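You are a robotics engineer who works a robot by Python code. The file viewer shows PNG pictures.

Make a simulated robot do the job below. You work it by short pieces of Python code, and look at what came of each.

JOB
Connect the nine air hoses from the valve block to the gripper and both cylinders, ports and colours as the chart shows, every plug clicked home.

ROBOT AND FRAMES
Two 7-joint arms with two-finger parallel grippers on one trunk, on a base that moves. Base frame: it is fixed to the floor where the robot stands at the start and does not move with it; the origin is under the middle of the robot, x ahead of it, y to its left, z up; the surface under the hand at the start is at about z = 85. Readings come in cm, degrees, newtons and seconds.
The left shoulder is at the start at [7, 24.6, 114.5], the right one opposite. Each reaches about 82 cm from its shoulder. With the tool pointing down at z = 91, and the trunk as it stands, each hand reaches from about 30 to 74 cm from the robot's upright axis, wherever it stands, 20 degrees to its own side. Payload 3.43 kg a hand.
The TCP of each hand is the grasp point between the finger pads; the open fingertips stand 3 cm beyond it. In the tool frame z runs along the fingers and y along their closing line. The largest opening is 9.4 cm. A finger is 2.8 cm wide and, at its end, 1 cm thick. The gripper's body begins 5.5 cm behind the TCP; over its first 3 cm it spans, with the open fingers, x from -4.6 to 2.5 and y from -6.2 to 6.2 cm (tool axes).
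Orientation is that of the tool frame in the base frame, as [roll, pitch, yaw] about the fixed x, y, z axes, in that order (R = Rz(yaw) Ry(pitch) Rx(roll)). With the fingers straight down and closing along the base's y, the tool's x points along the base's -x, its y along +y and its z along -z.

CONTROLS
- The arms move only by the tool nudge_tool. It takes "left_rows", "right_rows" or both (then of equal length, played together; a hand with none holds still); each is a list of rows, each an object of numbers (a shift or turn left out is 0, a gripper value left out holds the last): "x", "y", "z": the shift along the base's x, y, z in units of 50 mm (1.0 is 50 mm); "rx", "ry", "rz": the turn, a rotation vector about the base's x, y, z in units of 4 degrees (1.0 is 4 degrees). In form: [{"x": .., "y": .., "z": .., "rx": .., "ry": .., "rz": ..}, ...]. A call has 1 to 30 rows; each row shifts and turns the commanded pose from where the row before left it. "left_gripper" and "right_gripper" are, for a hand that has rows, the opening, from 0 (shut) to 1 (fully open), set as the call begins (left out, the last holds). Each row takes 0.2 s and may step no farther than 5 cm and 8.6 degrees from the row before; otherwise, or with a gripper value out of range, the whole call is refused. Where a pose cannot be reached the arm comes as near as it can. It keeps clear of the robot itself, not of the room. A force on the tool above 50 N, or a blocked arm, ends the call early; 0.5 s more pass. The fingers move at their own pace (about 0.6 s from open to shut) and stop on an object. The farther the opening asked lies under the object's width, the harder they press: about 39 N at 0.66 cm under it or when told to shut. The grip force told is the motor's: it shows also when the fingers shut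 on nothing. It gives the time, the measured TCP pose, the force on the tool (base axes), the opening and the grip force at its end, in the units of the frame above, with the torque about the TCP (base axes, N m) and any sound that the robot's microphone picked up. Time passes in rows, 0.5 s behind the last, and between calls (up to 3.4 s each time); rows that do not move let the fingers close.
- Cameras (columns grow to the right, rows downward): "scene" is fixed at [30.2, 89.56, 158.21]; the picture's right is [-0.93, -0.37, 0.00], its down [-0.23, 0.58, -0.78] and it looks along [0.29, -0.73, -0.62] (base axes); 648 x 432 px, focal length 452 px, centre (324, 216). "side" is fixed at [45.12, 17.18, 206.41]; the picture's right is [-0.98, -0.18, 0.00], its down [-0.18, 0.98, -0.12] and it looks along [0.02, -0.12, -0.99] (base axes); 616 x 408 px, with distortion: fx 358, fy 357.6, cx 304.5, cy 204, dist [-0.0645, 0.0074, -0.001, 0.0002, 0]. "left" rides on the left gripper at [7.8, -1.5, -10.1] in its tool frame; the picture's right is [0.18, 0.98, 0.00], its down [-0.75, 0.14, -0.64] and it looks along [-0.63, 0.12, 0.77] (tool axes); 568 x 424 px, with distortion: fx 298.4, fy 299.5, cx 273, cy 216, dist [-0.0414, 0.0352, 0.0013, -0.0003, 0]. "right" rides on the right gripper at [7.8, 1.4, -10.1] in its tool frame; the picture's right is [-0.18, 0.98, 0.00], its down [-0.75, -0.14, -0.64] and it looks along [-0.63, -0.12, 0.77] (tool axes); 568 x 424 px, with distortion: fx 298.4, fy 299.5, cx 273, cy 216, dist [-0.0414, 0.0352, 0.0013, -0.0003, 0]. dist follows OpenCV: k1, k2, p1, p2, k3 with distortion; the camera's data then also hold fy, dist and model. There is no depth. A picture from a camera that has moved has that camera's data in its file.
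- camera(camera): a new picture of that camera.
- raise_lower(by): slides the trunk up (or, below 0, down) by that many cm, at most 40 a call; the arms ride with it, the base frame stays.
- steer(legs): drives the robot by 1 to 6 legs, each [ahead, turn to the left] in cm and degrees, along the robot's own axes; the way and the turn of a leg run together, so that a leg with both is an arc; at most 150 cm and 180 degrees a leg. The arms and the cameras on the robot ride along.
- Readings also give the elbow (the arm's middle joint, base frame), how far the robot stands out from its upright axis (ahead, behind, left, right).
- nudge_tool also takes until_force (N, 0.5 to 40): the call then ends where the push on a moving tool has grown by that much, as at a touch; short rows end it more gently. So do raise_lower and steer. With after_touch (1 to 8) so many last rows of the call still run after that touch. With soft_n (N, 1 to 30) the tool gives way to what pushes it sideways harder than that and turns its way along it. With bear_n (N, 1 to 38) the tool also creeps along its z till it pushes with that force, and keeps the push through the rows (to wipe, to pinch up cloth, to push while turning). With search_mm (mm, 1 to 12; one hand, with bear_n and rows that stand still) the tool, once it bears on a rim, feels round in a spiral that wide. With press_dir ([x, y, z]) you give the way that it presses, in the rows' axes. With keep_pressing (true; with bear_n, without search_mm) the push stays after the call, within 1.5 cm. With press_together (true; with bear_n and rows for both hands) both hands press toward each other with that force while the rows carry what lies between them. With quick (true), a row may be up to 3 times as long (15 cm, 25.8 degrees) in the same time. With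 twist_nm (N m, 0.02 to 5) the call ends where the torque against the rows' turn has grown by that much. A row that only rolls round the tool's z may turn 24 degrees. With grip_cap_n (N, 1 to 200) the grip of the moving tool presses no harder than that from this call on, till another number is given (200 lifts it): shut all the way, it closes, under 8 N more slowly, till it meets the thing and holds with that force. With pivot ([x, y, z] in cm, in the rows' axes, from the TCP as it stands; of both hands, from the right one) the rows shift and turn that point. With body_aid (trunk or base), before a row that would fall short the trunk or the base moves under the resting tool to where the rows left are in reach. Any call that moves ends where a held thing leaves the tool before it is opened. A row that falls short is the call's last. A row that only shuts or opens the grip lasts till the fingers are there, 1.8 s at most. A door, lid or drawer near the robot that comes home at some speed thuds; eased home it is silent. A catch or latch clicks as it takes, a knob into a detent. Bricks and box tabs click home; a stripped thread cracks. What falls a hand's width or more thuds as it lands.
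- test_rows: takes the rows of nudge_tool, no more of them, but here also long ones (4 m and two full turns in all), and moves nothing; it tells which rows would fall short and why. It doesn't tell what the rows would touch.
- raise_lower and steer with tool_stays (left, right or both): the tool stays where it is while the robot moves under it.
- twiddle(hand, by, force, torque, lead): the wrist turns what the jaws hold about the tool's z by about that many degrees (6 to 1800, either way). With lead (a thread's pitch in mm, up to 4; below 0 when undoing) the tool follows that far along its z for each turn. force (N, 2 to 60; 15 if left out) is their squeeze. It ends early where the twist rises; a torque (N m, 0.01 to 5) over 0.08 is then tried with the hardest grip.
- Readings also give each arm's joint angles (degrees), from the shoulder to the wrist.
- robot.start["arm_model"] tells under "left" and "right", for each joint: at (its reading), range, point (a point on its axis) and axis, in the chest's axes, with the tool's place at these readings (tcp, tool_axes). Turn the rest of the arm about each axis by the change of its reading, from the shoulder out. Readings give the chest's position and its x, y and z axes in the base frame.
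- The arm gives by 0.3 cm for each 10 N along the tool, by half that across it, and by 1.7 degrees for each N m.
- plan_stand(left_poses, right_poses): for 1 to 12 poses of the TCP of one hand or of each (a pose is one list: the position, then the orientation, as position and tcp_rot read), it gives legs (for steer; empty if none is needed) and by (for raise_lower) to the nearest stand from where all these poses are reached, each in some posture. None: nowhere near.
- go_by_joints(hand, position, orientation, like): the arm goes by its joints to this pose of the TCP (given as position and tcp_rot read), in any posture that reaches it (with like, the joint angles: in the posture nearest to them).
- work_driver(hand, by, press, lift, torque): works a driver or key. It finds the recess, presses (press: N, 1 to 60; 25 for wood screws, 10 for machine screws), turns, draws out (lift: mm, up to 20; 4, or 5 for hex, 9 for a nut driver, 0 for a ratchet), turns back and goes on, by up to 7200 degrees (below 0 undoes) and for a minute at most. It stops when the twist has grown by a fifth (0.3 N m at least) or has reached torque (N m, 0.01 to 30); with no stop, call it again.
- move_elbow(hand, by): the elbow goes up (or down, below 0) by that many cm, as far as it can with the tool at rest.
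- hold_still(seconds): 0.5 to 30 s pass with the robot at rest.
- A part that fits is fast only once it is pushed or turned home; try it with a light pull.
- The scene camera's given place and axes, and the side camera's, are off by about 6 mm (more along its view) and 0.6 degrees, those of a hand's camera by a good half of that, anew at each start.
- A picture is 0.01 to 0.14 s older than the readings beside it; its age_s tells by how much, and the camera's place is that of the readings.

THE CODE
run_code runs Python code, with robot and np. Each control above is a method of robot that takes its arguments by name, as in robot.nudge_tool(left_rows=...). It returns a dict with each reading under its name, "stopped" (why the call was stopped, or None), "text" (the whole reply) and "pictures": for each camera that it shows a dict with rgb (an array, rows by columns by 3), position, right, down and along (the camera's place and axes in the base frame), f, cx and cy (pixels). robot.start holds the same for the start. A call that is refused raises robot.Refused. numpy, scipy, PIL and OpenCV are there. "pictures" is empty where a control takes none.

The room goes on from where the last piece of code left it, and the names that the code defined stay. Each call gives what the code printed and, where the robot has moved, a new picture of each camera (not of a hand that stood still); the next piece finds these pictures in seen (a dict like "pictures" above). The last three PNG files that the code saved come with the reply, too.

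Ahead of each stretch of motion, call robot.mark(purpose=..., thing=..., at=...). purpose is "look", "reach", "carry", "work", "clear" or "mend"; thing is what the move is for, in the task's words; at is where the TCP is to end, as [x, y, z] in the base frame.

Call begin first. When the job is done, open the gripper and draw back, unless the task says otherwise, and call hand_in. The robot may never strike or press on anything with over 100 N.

Request:
begin()

```text
The code runs in /workdir/runs/start0.
clock: 0.0
left_position: [40.84, 11.08, 123.76]
left_tcp_rot: [180.0, 0.0, -179.9]
left_ft_force: [0.2, 0.5, -0.2]
left_moment: [-0.02, -0.01, 0.0]
left_gripper_width: 9.41
left_grasp_force: 0.1
left_joint angles: [145.0, 33.2, 71.5, 96.4, 92.8, 123.7, -163.6]
left_elbow: [22.43, 38.29, 134.97]
right_position: [36.42, -21.73, 121.64]
right_tcp_rot: [180.0, 0.1, 180.0]
right_ft_force: [-0.1, 0.6, 0.1]
right_moment: [-0.02, 0.02, 0.03]
right_gripper_width: 9.39
right_grasp_force: 0.0
right_joint angles: [169.6, 48.3, 46.1, 113.3, 0.2, -118.8, 87.9]
right_elbow: [12.96, -44.78, 134.73]
trunk travel left (down, up): [-72.5, 11.5]
robot x, y, heading: [0.02, -0.3, -0.1]
stands out: [46.5, 27.2, 45.5, 52.7]
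chest position: [-0.07, -0.05, 114.46]
chest axes: [[1.0, 0.0, -0.0001], [0.0, 1.0, 0.0], [0.0001, 0.0, 1.0]]
at 0 s; pictures: scene, right, left, side
```

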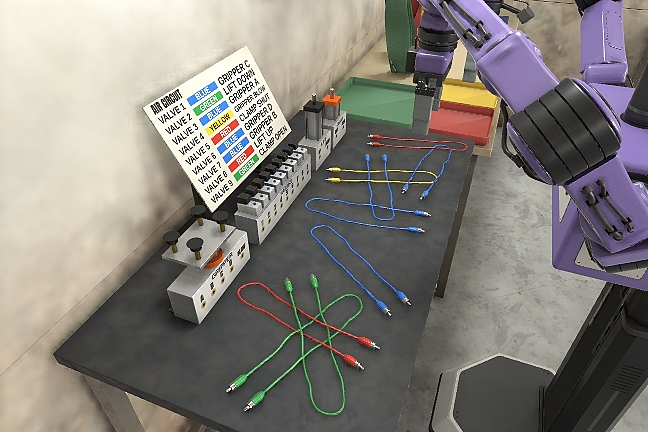

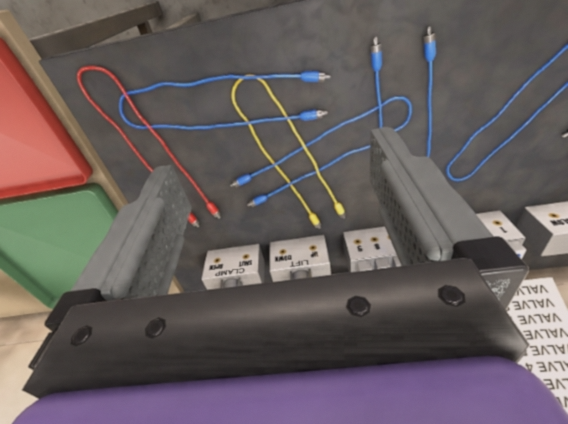

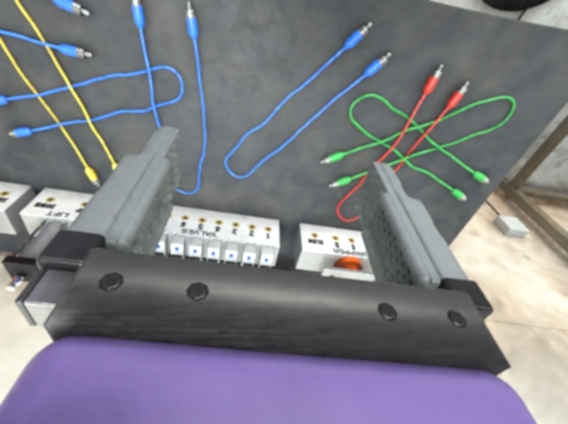

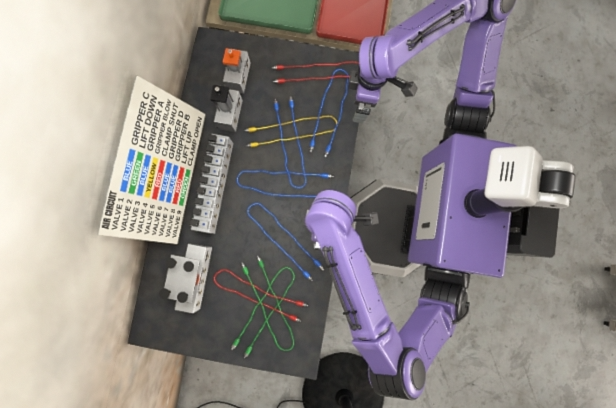

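```python
import numpy as np, cv2, json
from PIL import Image
print(robot.start.keys())
P=robot.start['pictures']
for k,v in P.items():
    print(k,{a:(b if a!='rgb' else b.shape) for a,b in v.items()})
print(robot.start['arm_model'])
def save(img,name,box=None,s=1):
    if box is not None:
        x0,y0,x1,y1=box; img=img[y0:y1,x0:x1]
    if s!=1: img=cv2.resize(img,None,fx=s,fy=s,interpolation=cv2.INTER_CUBIC)
    Image.fromarray(img).save(name)
save(P['scene']['rgb'],'a.png',(130,30,370,340),4)
save(P['side']['rgb'],'b.png',(90,10,380,390),3)
```

```text
dict_keys(['stopped', 'text', 'clock', 'left_position', 'left_tcp_rot', 'left_ft_force', 'left_moment', 'left_gripper_width', 'left_grasp_force', 'left_joint angles', 'left_elbow', 'right_position', 'right_tcp_rot', 'right_ft_force', 'right_moment', 'right_gripper_width', 'right_grasp_force', 'right_joint angles', 'right_elbow', 'trunk travel left (down, up)', 'robot x, y, heading', 'stands out', 'chest position', 'chest axes', 'pictures', 'arm_model'])
scene {'position': array([ 30.2 ,  89.56, 158.21]), 'right': array([-0.9308, -0.3655,  0.    ]), 'down': array([-0.2275,  0.5795, -0.7826]), 'along': array([ 0.286 , -0.7284, -0.6225]), 'f': 451.7, 'cx': 324.0, 'cy': 216.0, 'age_s': 0.086, 'rgb': (432, 648, 3)}
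right {'position': array([ 28.58, -20.18, 131.78]), 'right': array([ 1.832e-01,  9.830e-01, -9.000e-04]), 'down': array([ 0.7535, -0.1398,  0.6425]), 'along': array([ 0.6315, -0.1184, -0.7663]), 'f': 298.4, 'cx': 273.0, 'cy': 216.0, 'fy': 299.5, 'dist': array([-0.0414,  0.0352,  0.0013, -0.0003,  0.    ]), 'model': 'radial', 'age_s': 0.082, 'rgb': (424, 568, 3)}
left {'position': array([ 33.18,   9.52, 133.71]), 'right': array([-1.833e-01,  9.831e-01, -7.000e-04]), 'down': array([0.7538, 0.1411, 0.6419]), 'along': array([ 0.6311,  0.1171, -0.7668]), 'f': 298.4, 'cx': 273.0, 'cy': 216.0, 'fy': 299.5, 'dist': array([-0.0414,  0.0352,  0.0013, -0.0003,  0.    ]), 'model': 'radial', 'age_s': 0.093, 'rgb': (424, 568, 3)}
side {'position': array([ 45.12,  17.18, 206.41]), 'right': array([-0.9839, -0.1788,  0.    ]), 'down': array([-0.1775,  0.9768, -0.1197]), 'along': array([ 0.0214, -0.1178, -0.9928]), 'f': 358.0, 'cx': 304.5, 'cy': 204.0, 'fy': 357.6, 'dist': array([-0.0645,  0.0074, -0.001 ,  0.0002,  0.    ]), 'model': 'radial', 'age_s': 0.089, 'rgb': (408, 616, 3)}
{'left': {'at': [145.02, 33.21, 71.49, 96.36, 92.83, 123.73, -163.63], 'range': [[-66.0, 170.0], [-23.0, 147.0], [-147.0, 147.0], [2.0, 144.0], [-164.0, 164.0], [-164.0, 164.0], [-172.0, 172.0]], 'point': [[6.99, 17.71, 0.01], [6.99, 24.63, 0.01], [11.15, 29.39, 5.96], [22.53, 38.14, 20.58], [29.49, 30.41, 24.46], [40.89, 11.09, 28.24], [40.89, 11.09, 22.74]], 'axis': [[0.0, -1.0, 0.0], [-0.8194, 0.0, 0.5732], [-0.4796, -0.5478, -0.6855], [0.6774, 0.2655, -0.686], [-0.5012, 0.8492, -0.1662], [0.2439, 0.8309, 0.5001], [0.0, 0.0001, 1.0]], 'slides': [False, False, False, False, False, False, False], 'tcp': [40.89, 11.09, 9.24], 'tool_axes': [[-1.0, 0.0, 0.0], [0.0, 1.0, -0.0001], [0.0, -0.0001, -1.0]]}, 'right':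 {'at': [169.6, 48.29, 46.07, 113.27, 0.17, -118.82, 87.9], 'range': [[-66.0, 170.0], [-23.0, 147.0], [-147.0, 147.0], [2.0, 144.0], [-164.0, 164.0], [-164.0, 164.0], [-172.0, 172.0]], 'point': [[6.99, -17.7, 0.01], [6.99, -24.62, 0.01], [8.03, -31.11, 5.69], [12.77, -44.82, 20.16], [21.17, -38.42, 23.61], [36.38, -21.7, 26.17], [36.38, -21.7, 20.67]], 'axis': [[0.0, -1.0, 0.0], [0.9836, 0.0, -0.1804], [0.12, -0.7465, 0.6545], [-0.6149, 0.4616, 0.6394], [0.6686, 0.7351, 0.1123], [0.8658, -0.0308, -0.4994], [0.0009, 0.0005, -1.0]], 'slides': [False, False, False, False, False, False, False], 'tcp': [36.39, -21.69, 7.17], 'tool_axes': [[-1.0, -0.0007, -0.0009], [-0.0007, 1.0, 0.0005], [0.0009, 0.0005, -1.0]]}}
at 0 s; pictures: a.png, b.png
```

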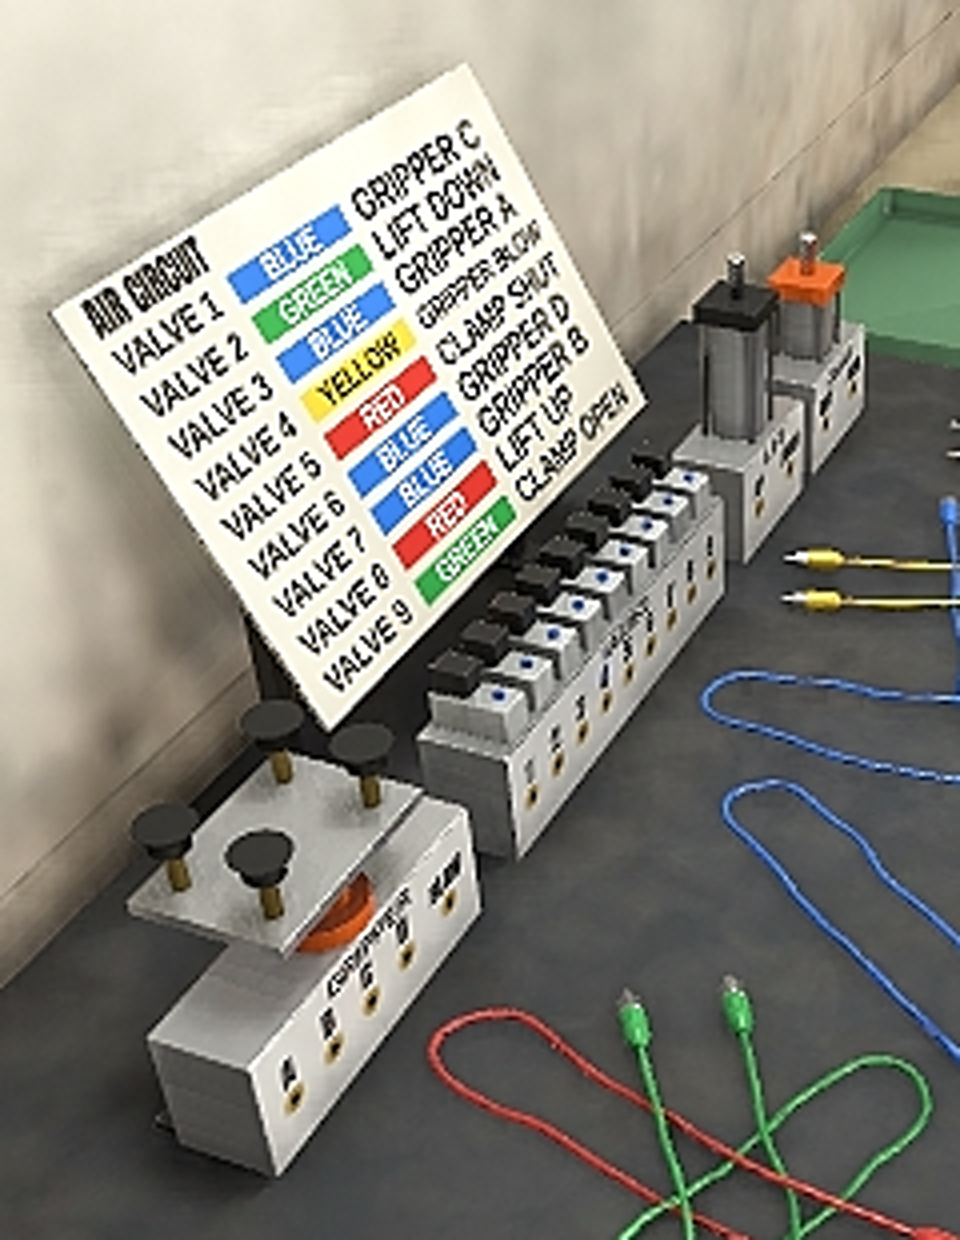

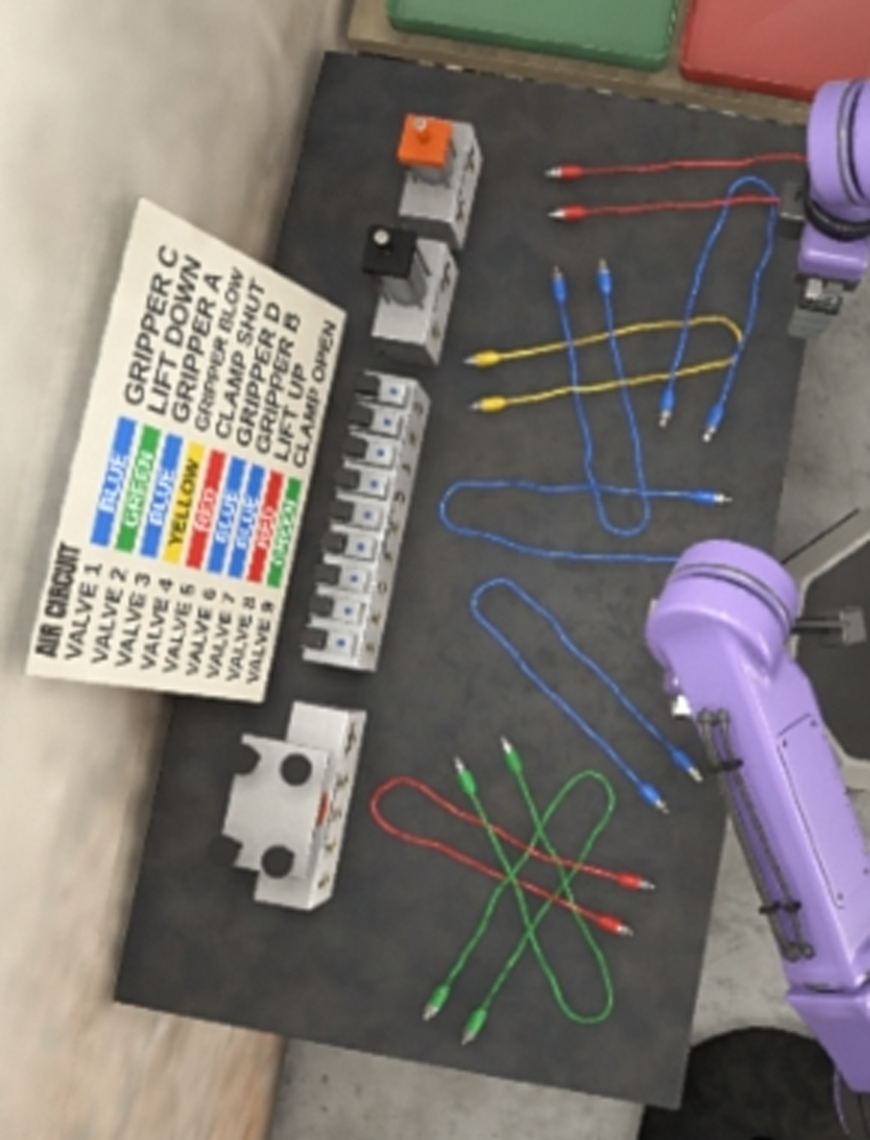

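```python
save(P['right']['rgb'],'a.png',(40,10,568,330),2.5)
save(P['left']['rgb'],'b.png',(0,0,568,300),2.5)
save(P['scene']['rgb'],'c.png',(200,110,500,430),4)
```

```text
at 0 s; pictures: a.png, b.png, c.png
```

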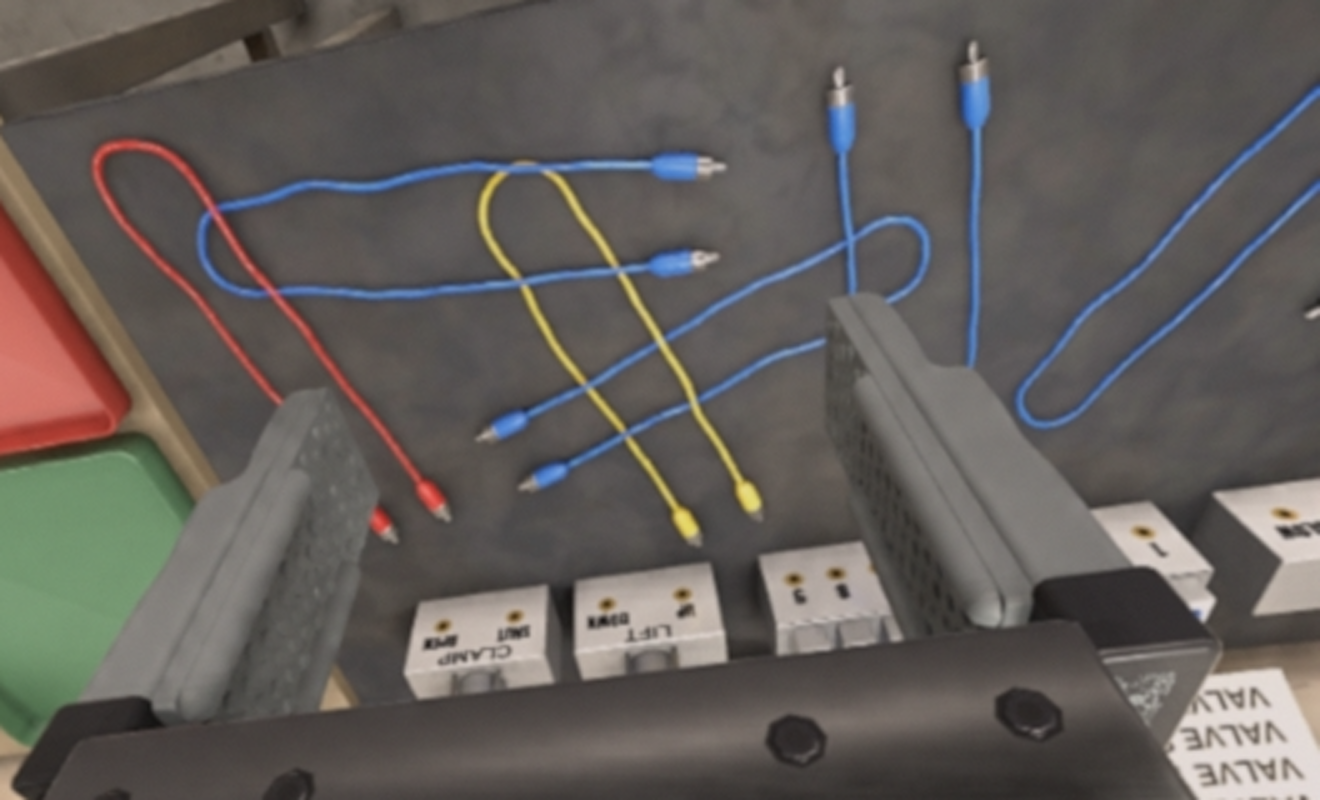

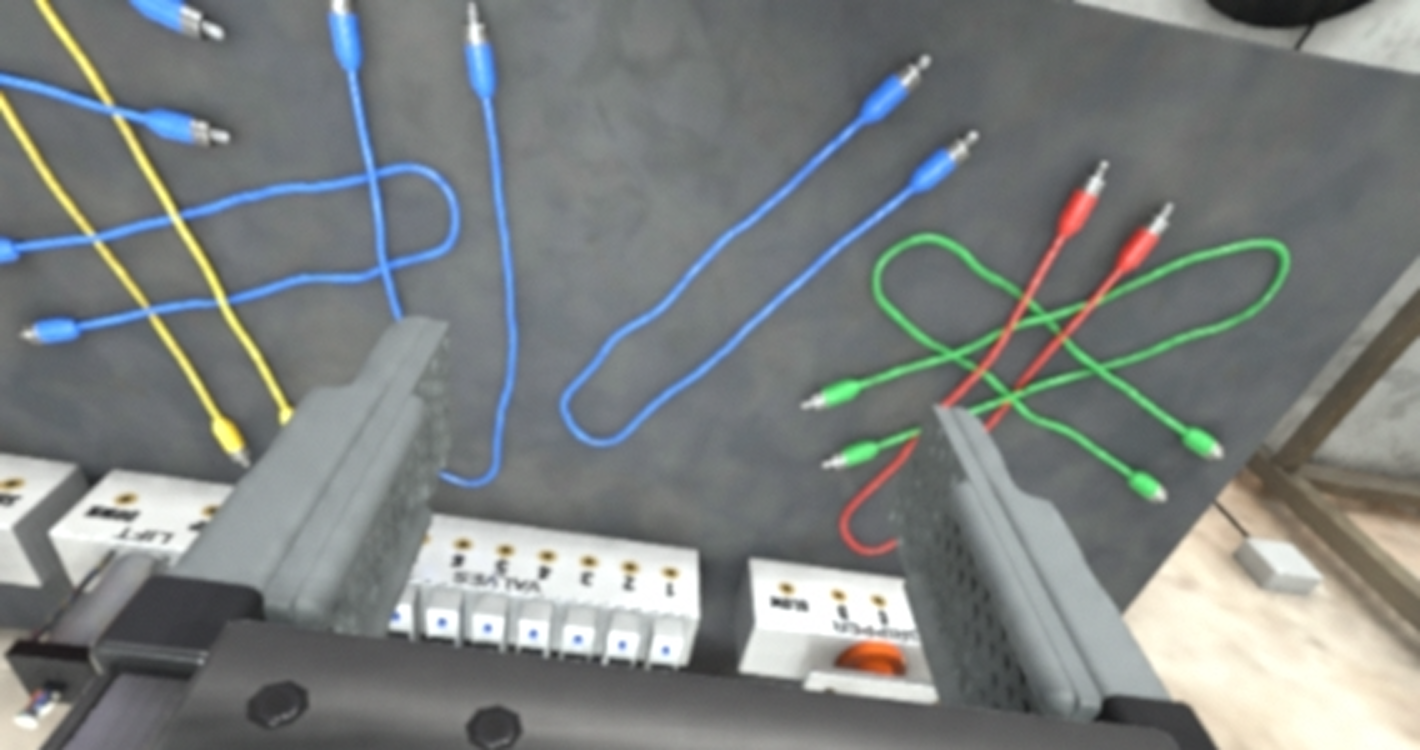

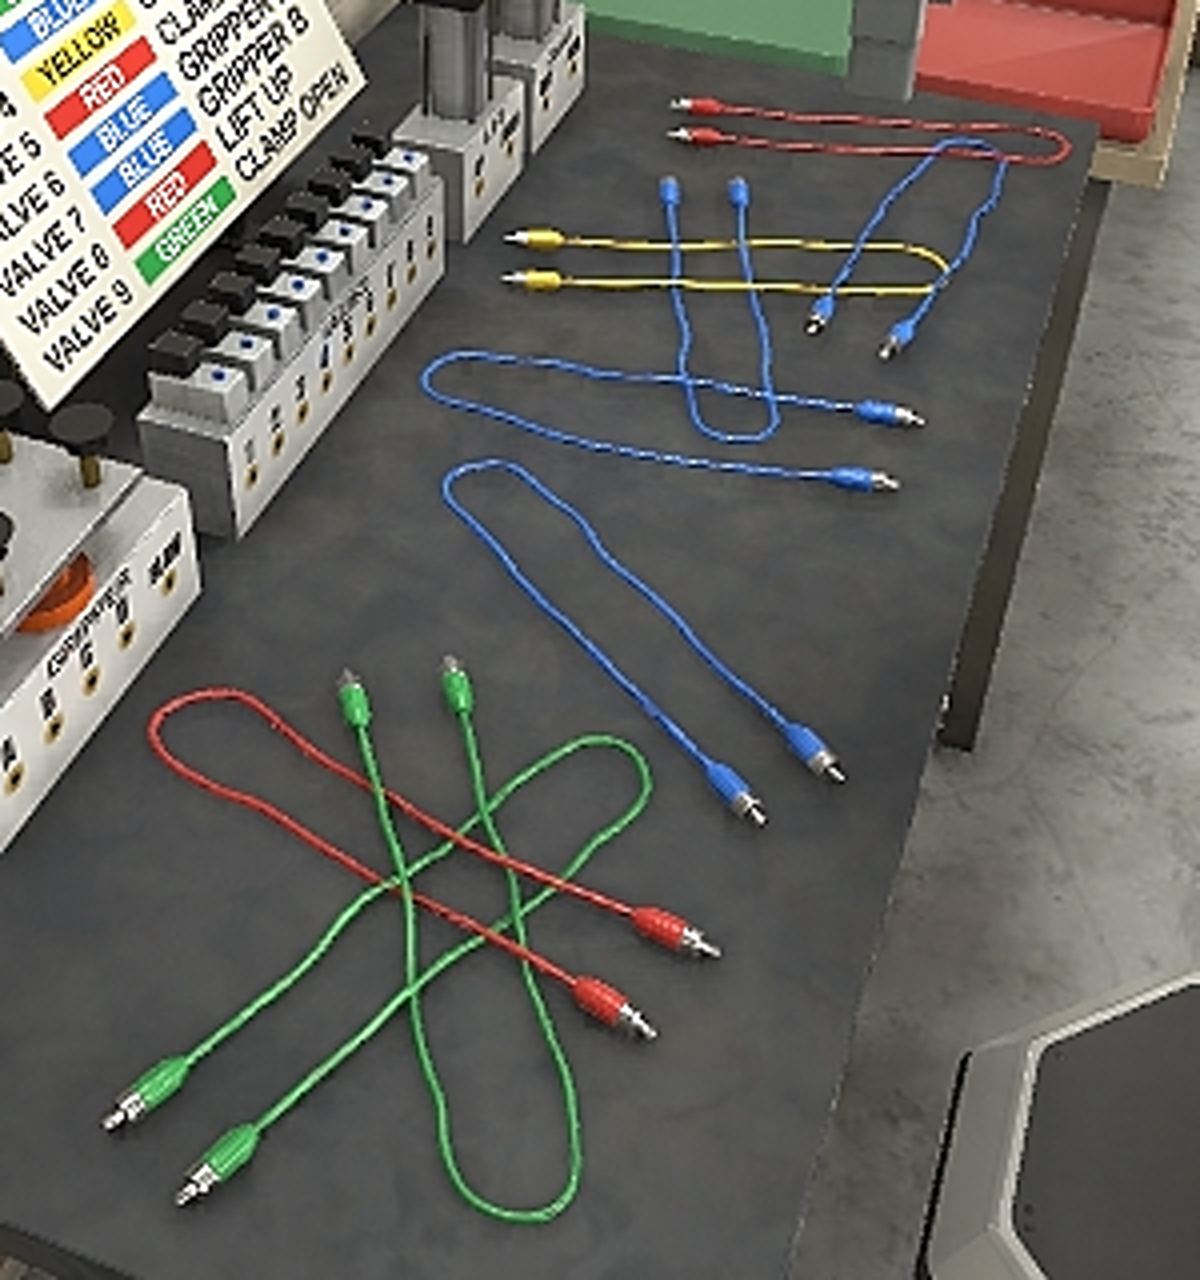

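```python
from scipy.spatial.transform import Rotation as Rot
from scipy.optimize import least_squares
def camK(c):
    K=np.array([[c['f'],0,c['cx']],[0,c.get('fy',c['f']),c['cy']],[0,0,1.]])
    d=np.array(c.get('dist',np.zeros(5)),float)
    return K,d
def camR(c):
    R=np.array([c['right'],c['down'],c['along']],float)
    u,s,vt=np.linalg.svd(R); return u@vt
def proj(c,X):
    X=np.atleast_2d(np.array(X,float)); K,d=camK(c)
    Y=(X-c['position'])@camR(c).T
    x=Y[:,0]/Y[:,2]; y=Y[:,1]/Y[:,2]; r2=x*x+y*y
    k=1+d[0]*r2+d[1]*r2**2+d[4]*r2**3
    xd=x*k+2*d[2]*x*y+d[3]*(r2+2*x*x); yd=y*k+d[2]*(r2+2*y*y)+2*d[3]*x*y
    return np.stack([K[0,0]*xd+K[0,2],K[1,1]*yd+K[1,2]],1)
def ray(c,uv):
    K,d=camK(c)
    p=cv2.undistortPointsIter(np.array(uv,float).reshape(-1,1,2),K,d,None,None,(cv2.TERM_CRITERIA_COUNT,50,0)).reshape(-1,2)
    v=np.c_[p,np.ones(len(p))]@camR(c)
    return v/np.linalg.norm(v,axis=1,keepdims=True)
def hit(c,uv,val,ax=2):
    v=ray(c,uv); t=(val-c['position'][ax])/v[:,ax]
    return c['position']+v*t[:,None]
def tri(obs):
    A=np.zeros((3,3));b=np.zeros(3)
    for c,uv in obs:
        v=ray(c,uv)[0]; M=np.eye(3)-np.outer(v,v); w=1/np.linalg.norm(c['position']-np.array([60,0,88]))**2*c['f']**2
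        A+=w*M; b+=w*M@c['position']
    X=np.linalg.solve(A,b)
    return X,[np.round(proj(c,X)[0]-uv,1).tolist() for c,uv in obs]
def ortho(c,z=85.5,xr=(25,90),yr=(-55,65),s=10,grid=10):
    # picture: up = +x, left = +y
    xs=np.arange(xr[1],xr[0],-1/s); ys=np.arange(yr[1],yr[0],-1/s)
    Xg,Yg=np.meshgrid(xs,ys,indexing='ij')
    pts=np.stack([Xg.ravel(),Yg.ravel(),np.full(Xg.size,z)],1)
    uv=proj(c,pts); 
    Yc=(pts-c['position'])@camR(c).T
    bad=(Yc[:,2]<=0)|((Yc[:,0]**2+Yc[:,1]**2)>2.2*Yc[:,2]**2)
    uv[bad]=-100
    uv=uv.reshape(Xg.shape+(2,)).astype(np.float32)
    im=cv2.remap(c['rgb'],uv[...,0],uv[...,1],cv2.INTER_CUBIC).copy()
    if grid:
        ov=im.copy()
        for x in range(int(np.ceil(xr[0]/grid)*grid),int(xr[1])+1,grid):
            r=int(round((xr[1]-x)*s)); cv2.line(ov,(0,r),(im.shape[1],r),(255,255,255),1); cv2.putText(im,str(x),(2,r-2),0,0.45,(255,255,0),1); cv2.putText(ov,str(x),(2,r-2),0,0.45,(255,255,0),1)
        for y in range(int(np.ceil(yr[0]/grid)*grid),int(yr[1])+1,grid):
            q=int(round((yr[1]-y)*s)); cv2.line(ov,(q,0),(q,im.shape[0]),(255,255,255),1); cv2.putText(im,str(y),(q+2,12),0,0.45,(255,255,0),1); cv2.putText(ov,str(y),(q+2,12),0,0.45,(255,255,0),1)
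        im=cv2.addWeighted(im,0.75,ov,0.25,0)
    return im
save(ortho(P['side']),'a.png'); save(ortho(P['scene']),'b.png')
save(np.vstack([ortho(P['left']),ortho(P['right'])]),'c.png')
```

```text
at 0 s; pictures: a.png, b.png, c.png
```

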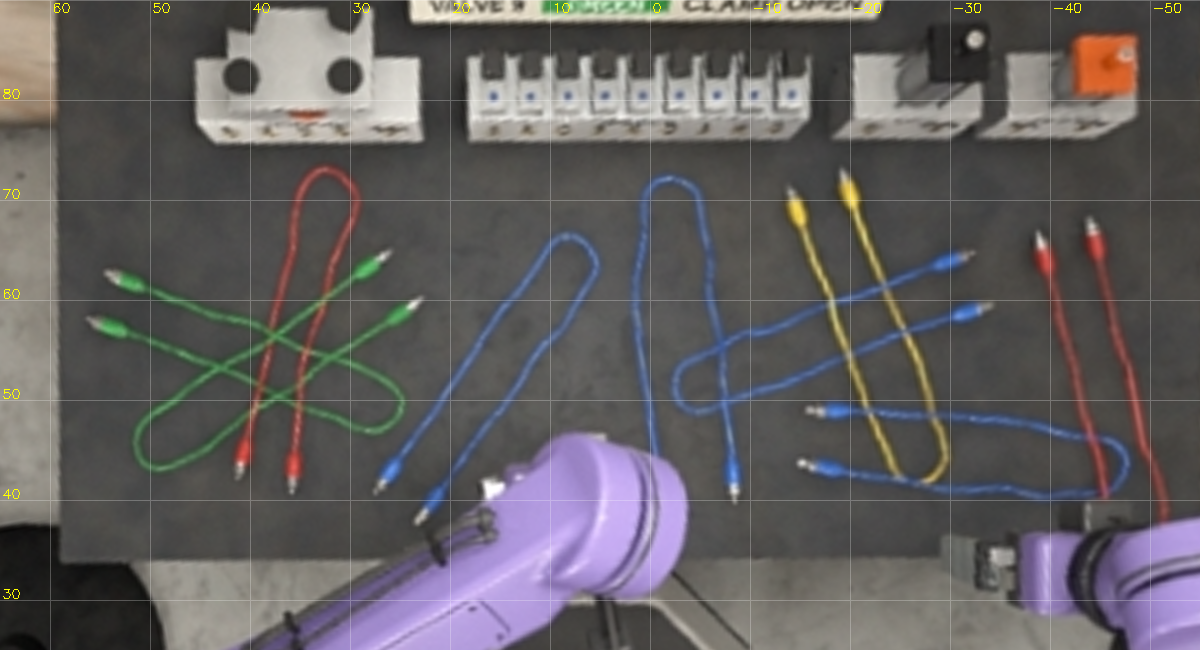

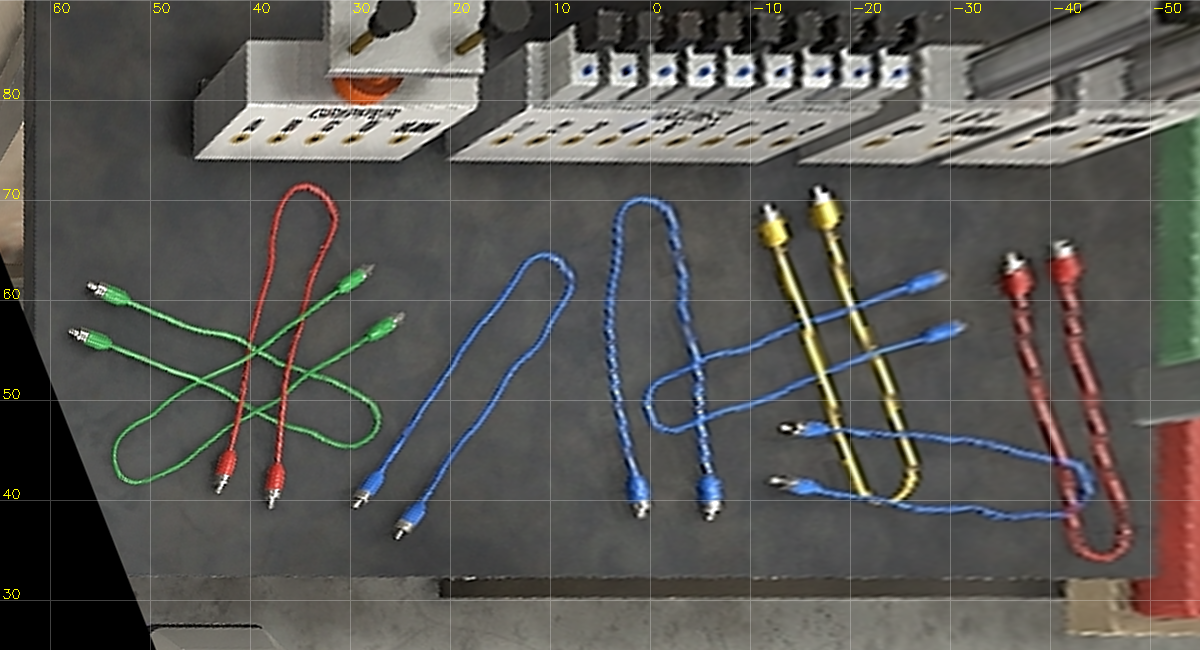

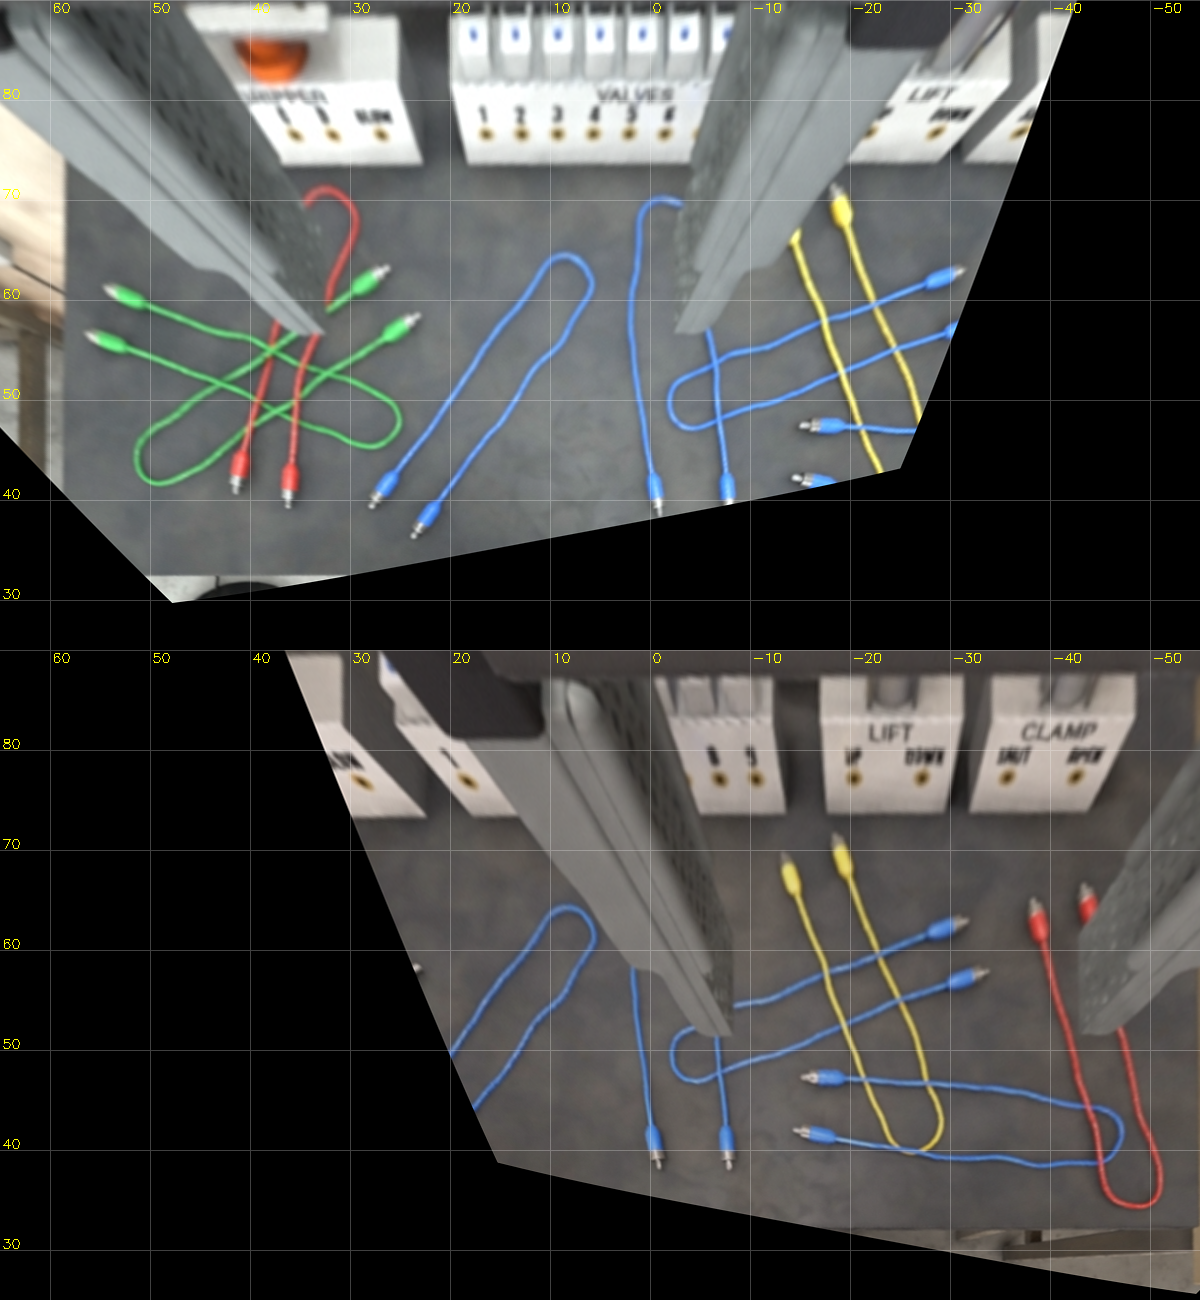

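```python
def Rm(rpy): return Rot.from_euler('xyz',rpy,degrees=True).as_matrix()
def plane_view(c,O,U,V,ur,vr,s=40,grid=1,zmin=0):
    us=np.arange(ur[0],ur[1],1/s); vs=np.arange(vr[0],vr[1],1/s)
    Vg,Ug=np.meshgrid(vs,us,indexing='ij')
    pts=np.array(O)+Ug.reshape(-1,1)*np.array(U)+Vg.reshape(-1,1)*np.array(V)
    uv=proj(c,pts); Yc=(pts-c['position'])@camR(c).T
    bad=(Yc[:,2]<=0)|((Yc[:,0]**2+Yc[:,1]**2)>2.2*Yc[:,2]**2); uv[bad]=-100
    uv=uv.reshape(Ug.shape+(2,)).astype(np.float32)
    im=cv2.remap(c['rgb'],uv[...,0],uv[...,1],cv2.INTER_CUBIC).copy()
    if grid:
        ov=im.copy()
        for u in np.arange(np.ceil(ur[0]/grid)*grid,ur[1],grid):
            q=int(round((u-ur[0])*s)); cv2.line(ov,(q,0),(q,im.shape[0]),(255,255,255),1)
            for t in (im,ov): cv2.putText(t,'%g'%u,(q+2,12),0,0.4,(255,255,0),1)
        for v in np.arange(np.ceil(vr[0]/grid)*grid,vr[1],grid):
            r=int(round((v-vr[0])*s)); cv2.line(ov,(0,r),(im.shape[1],r),(255,255,255),1)
            for t in (im,ov): cv2.putText(t,'%g'%v,(2,r-2),0,0.4,(255,255,0),1)
        im=cv2.addWeighted(im,0.8,ov,0.2,0)
    return im
S=robot.start
ims=[]
for h in ('left','right'):
    R=Rm(S[h+'_tcp_rot']); p=np.array(S[h+'_position'])
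    print(h,(P[h]['position']-p)@R, camR(P[h])@R)
    for sg in (-1,1):
        ims.append(plane_view(P[h],p+R[:,1]*4.7*sg,R[:,0],R[:,2],(-3,3),(-5,4.5),s=55))
save(np.hstack(ims),'a.png')
save(P['scene']['rgb'],'b.png',(390,0,480,145),7)
fr=[plane_view(P[k],[73.6,0,0],[0,-1,0],[0,0,-1],(-50,50),(-105,-83),s=14,grid=5) for k in ('scene','left','right')]
save(np.vstack(fr),'c.png')
```

```text
left [ 7.66271105 -1.54662841 -9.95      ] [[ 1.81604594e-01  9.83371357e-01  7.39072610e-04]
 [-7.53981965e-01  1.39724400e-01 -6.41863139e-01]
 [-6.31293092e-01  1.16008048e-01  7.66818860e-01]]
right [  7.82229043   1.55       -10.15366793] [[-0.1831989   0.98307509  0.0012351 ]
 [-0.7545616  -0.13980922 -0.64116314]
 [-0.63013884 -0.11839234  0.76740361]]
at 0 s; pictures: a.png, b.png, c.png
```

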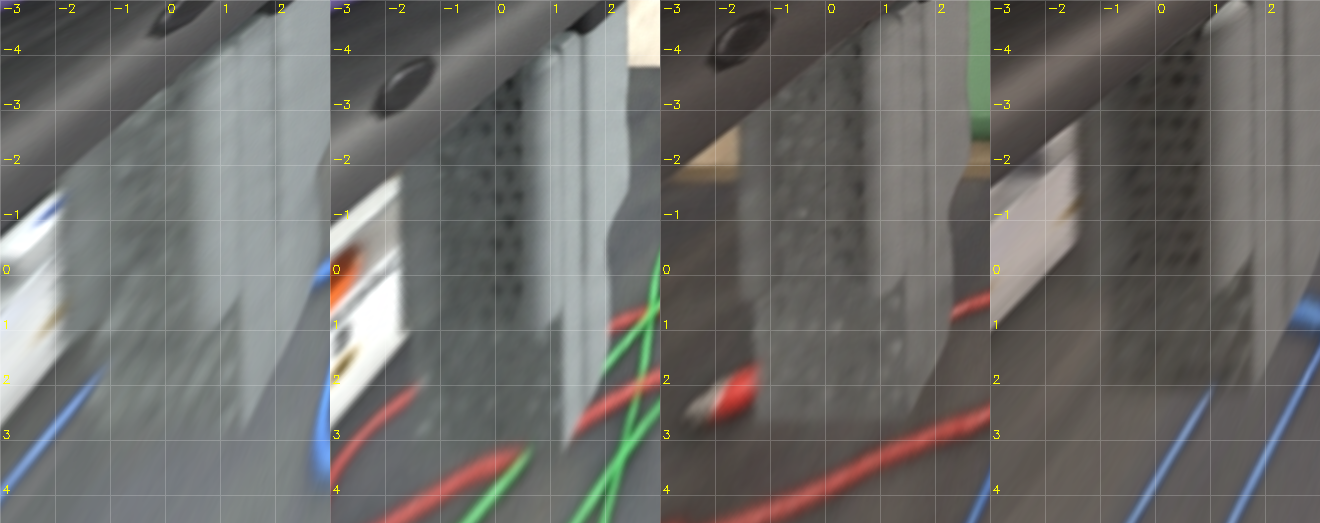

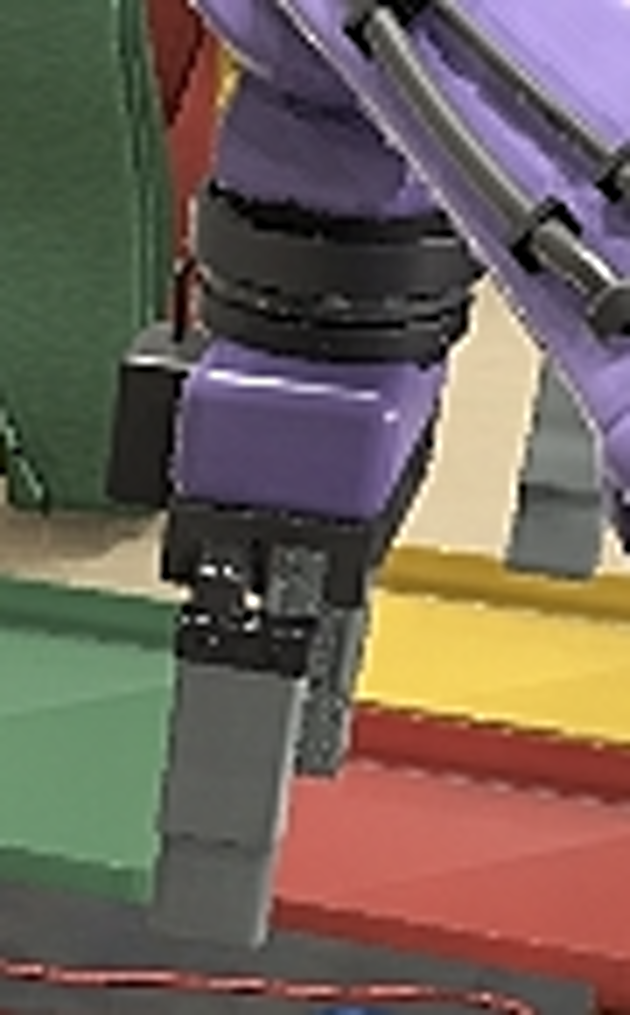

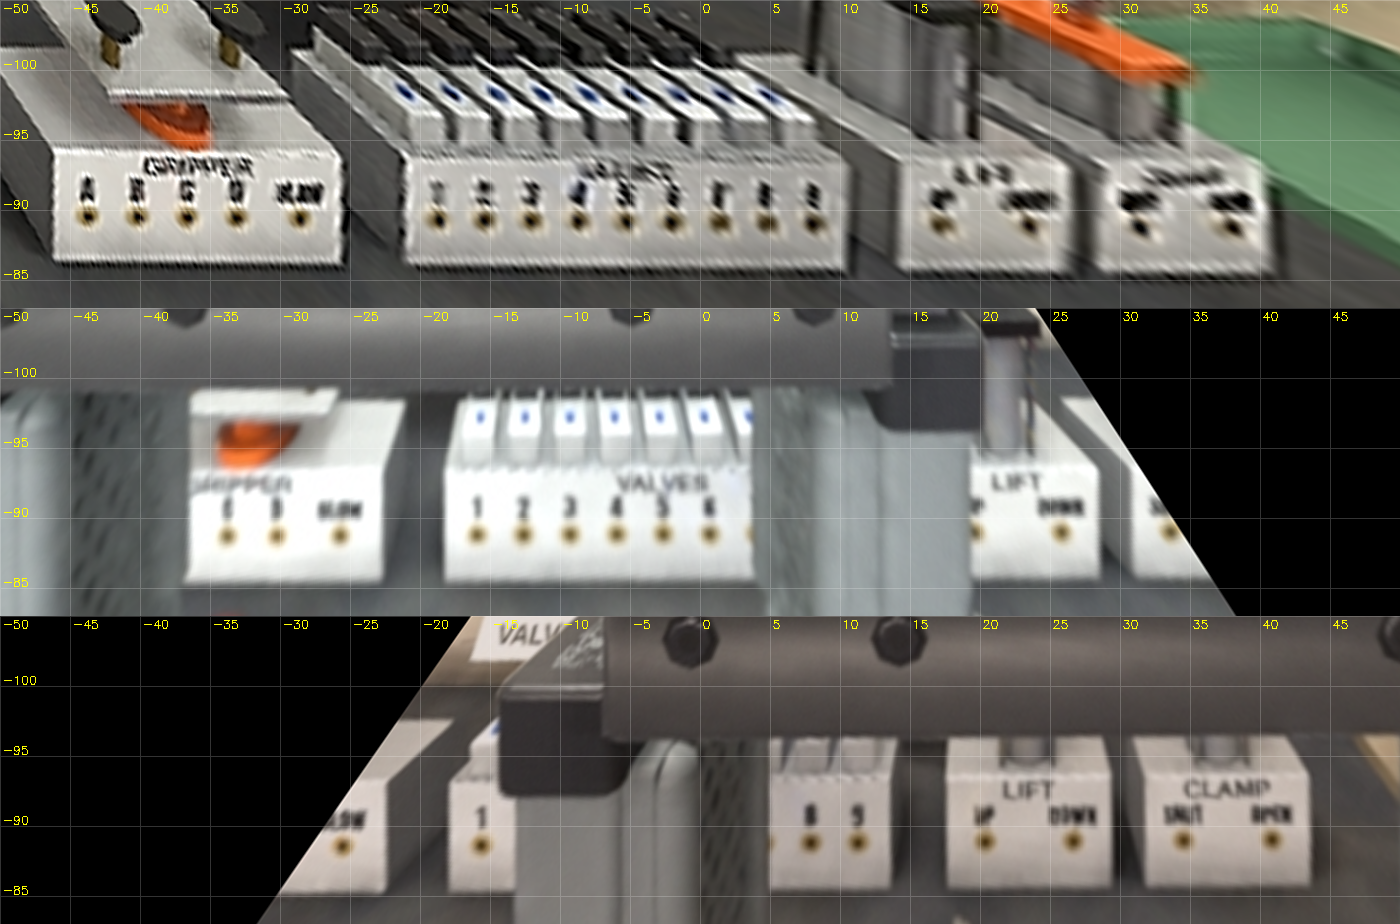

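```python
a=plane_view(P['right'],[0,0,85.7],[0,-1,0],[-1,0,0],(-3,22),(-50,-36),s=50,grid=1)
b=plane_view(P['left'],[0,0,85.7],[0,-1,0],[-1,0,0],(-45,-20),(-47,-34),s=50,grid=1)
save(np.vstack([a,b]),'a.png')
save(P['side']['rgb'],'b.png',(300,60,616,330),3.5)
```

```text
at 0 s; pictures: a.png, b.png
```

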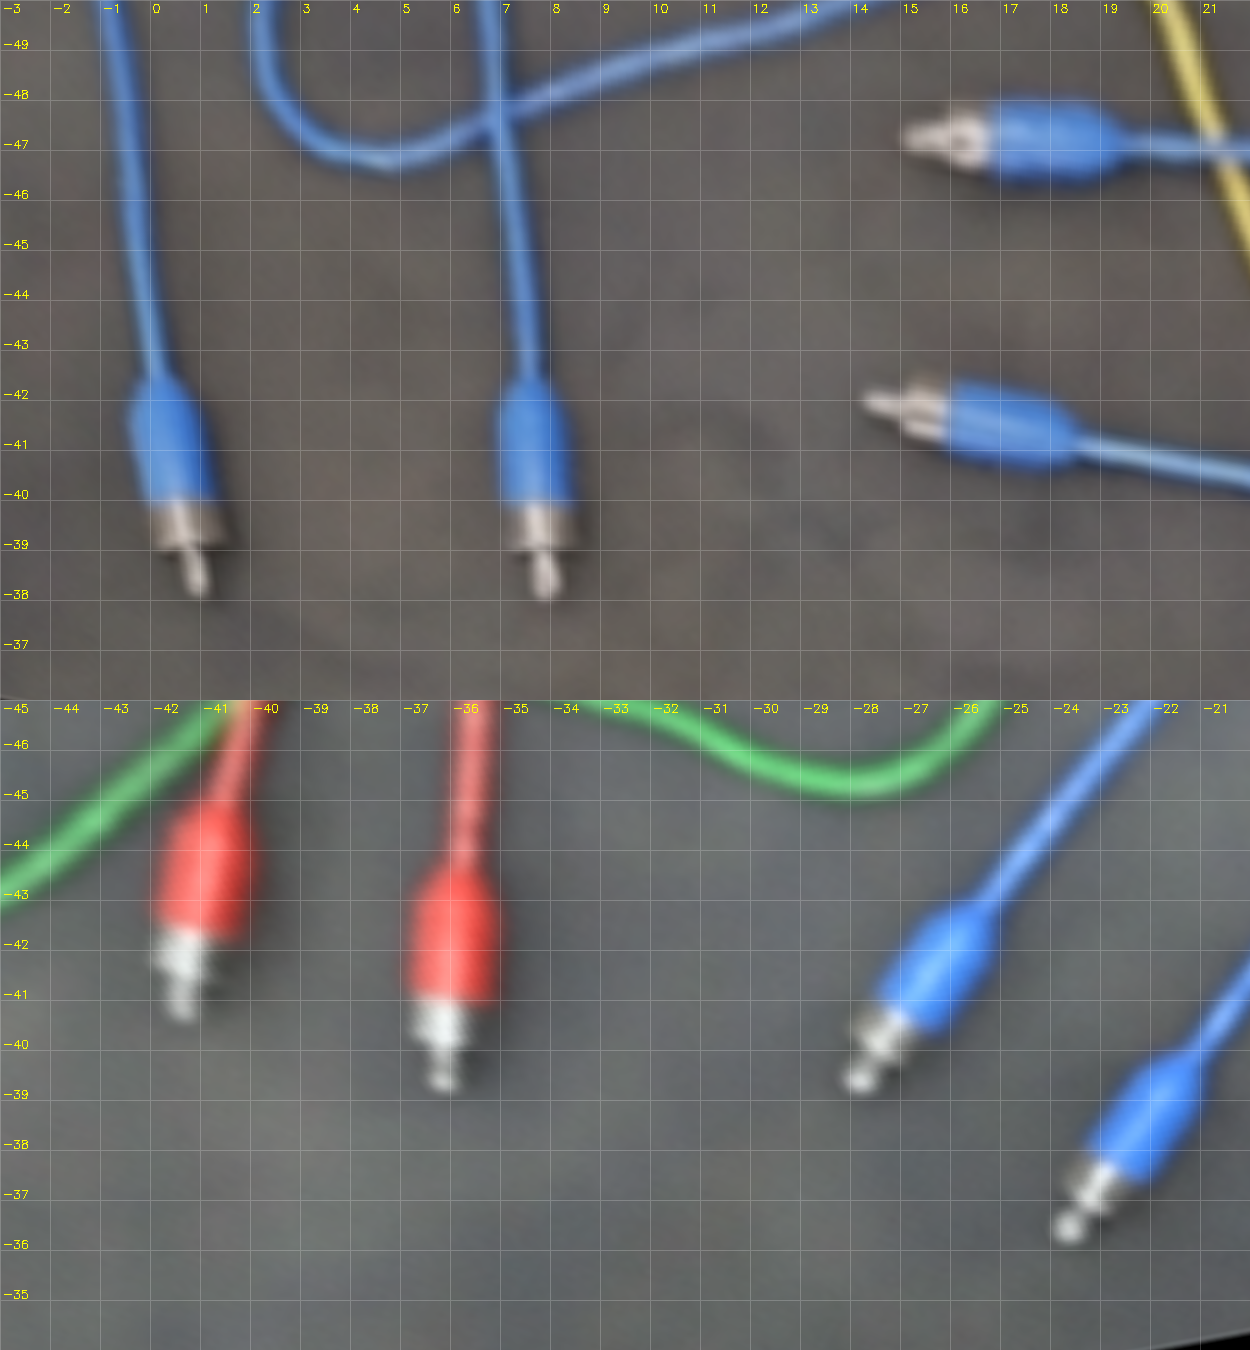

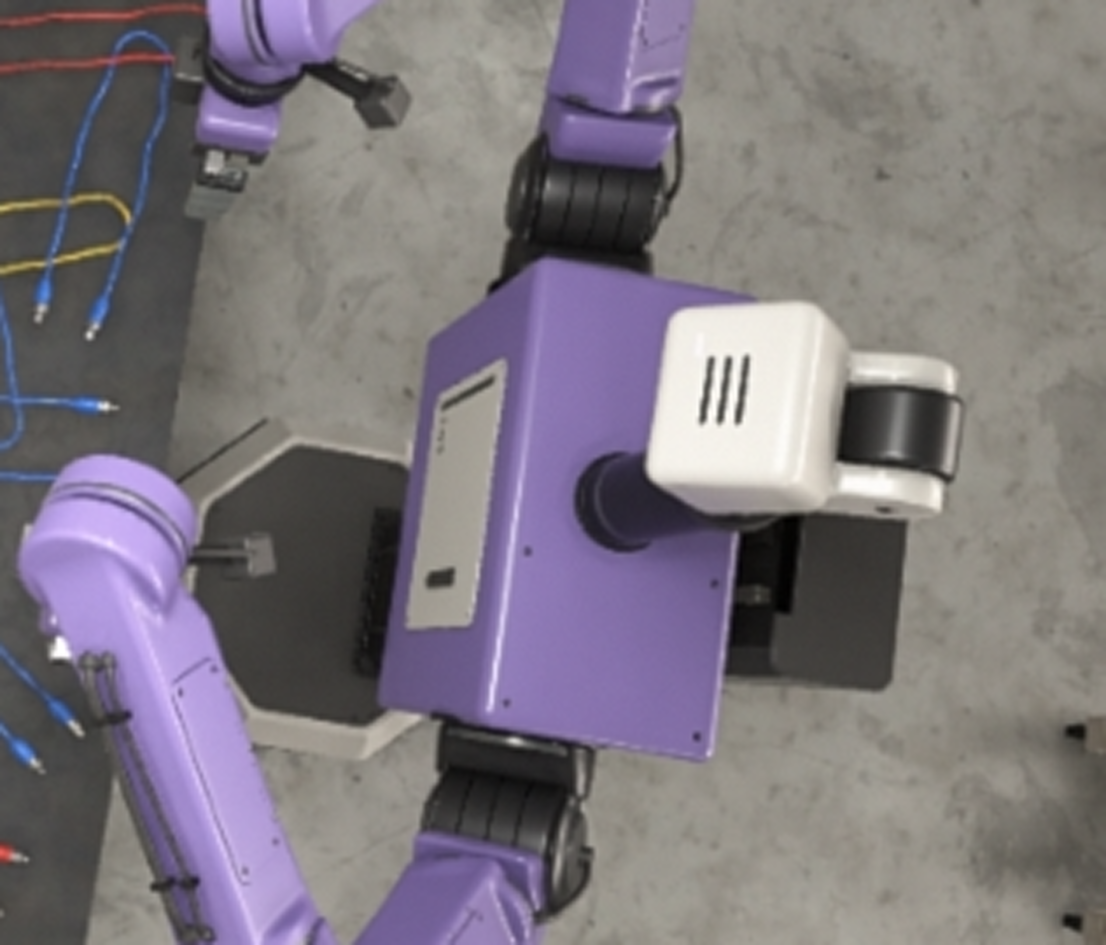

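```python
AM=robot.start['arm_model']
def fk(h,q,full=False):
    m=AM[h]; R=np.eye(3); t=np.zeros(3); pts=[]; axs=[]
    for i in range(7):
        a=np.array(m['axis'][i]); a=a/np.linalg.norm(a); p=np.array(m['point'][i])
        pts.append(R@p+t); axs.append(R@a)
        Ri=Rot.from_rotvec(a*np.radians(q[i]-m['at'][i])).as_matrix()
        t=t+R@(p-Ri@p); R=R@Ri
    p=R@np.array(m['tcp'])+t; Rt=R@np.array(m['tool_axes']).T
    return (p,Rt,np.array(pts),np.array(axs)) if full else (p,Rt)
def Rz(a): return Rot.from_euler('z',a,degrees=True).as_matrix()
def Rtool(head,tilt):
    # plug heading 'head' (deg), fingers leaning forward by 'tilt'
    return Rz(head)@Rot.from_euler('y',-tilt,degrees=True).as_matrix()@np.diag([-1.,1,-1])
print(Rtool(0,20), Rot.from_matrix(Rtool(0,20)).as_euler('xyz',degrees=True))
def rpy(R): return Rot.from_matrix(R).as_euler('xyz',degrees=True).tolist()
for h in AM:
    pts=np.array(AM[h]['point']); print(h,np.linalg.norm(pts[3]-pts[1]),np.linalg.norm(pts[5]-pts[3]))
    for q4 in (2,10,20,30,40,60,144):
        q=list(AM[h]['at']); q[3]=q4; r=fk(h,q,True); print(q4,round(np.linalg.norm(r[2][5]-r[2][1]),1),end='; ')
    print()
r=robot.test_rows(left_rows=[dict(x=3,y=1,z=-5,ry=-5)])
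print(r)
print(robot.plan_stand(left_poses=[[71,y,90.5]+rpy(Rtool(0,20)) for y in (41,16,0,-11)],right_poses=[[71,y,90.5]+rpy(Rtool(0,20)) for y in (-41,-11,0,13)]))
```

```text
[[-0.93969262  0.          0.34202014]
 [ 0.          1.          0.        ]
 [-0.34202014  0.         -0.93969262]] [180.  20. 180.]
left 29.105611142870714 33.57778581145576
2 62.5; 10 62.7; 20 62.5; 30 61.8; 40 60.7; 60 57.0; 144 25.3; 
right 29.11135345531018 33.587000461488074
2 62.5; 10 62.7; 20 62.5; 30 61.8; 40 60.7; 60 57.1; 144 25.3; 
{'stopped': None, 'text': 'every row is in reach', 'every row is in reach': '', 'pictures': {}}
{'stopped': None, 'text': 'legs: [[30.0, 0.0]]\nby: 0.0', 'legs': [[30.0, 0.0]], 'by': 0.0, 'pictures': {}}
at 0 s; pictures: scene, side
```

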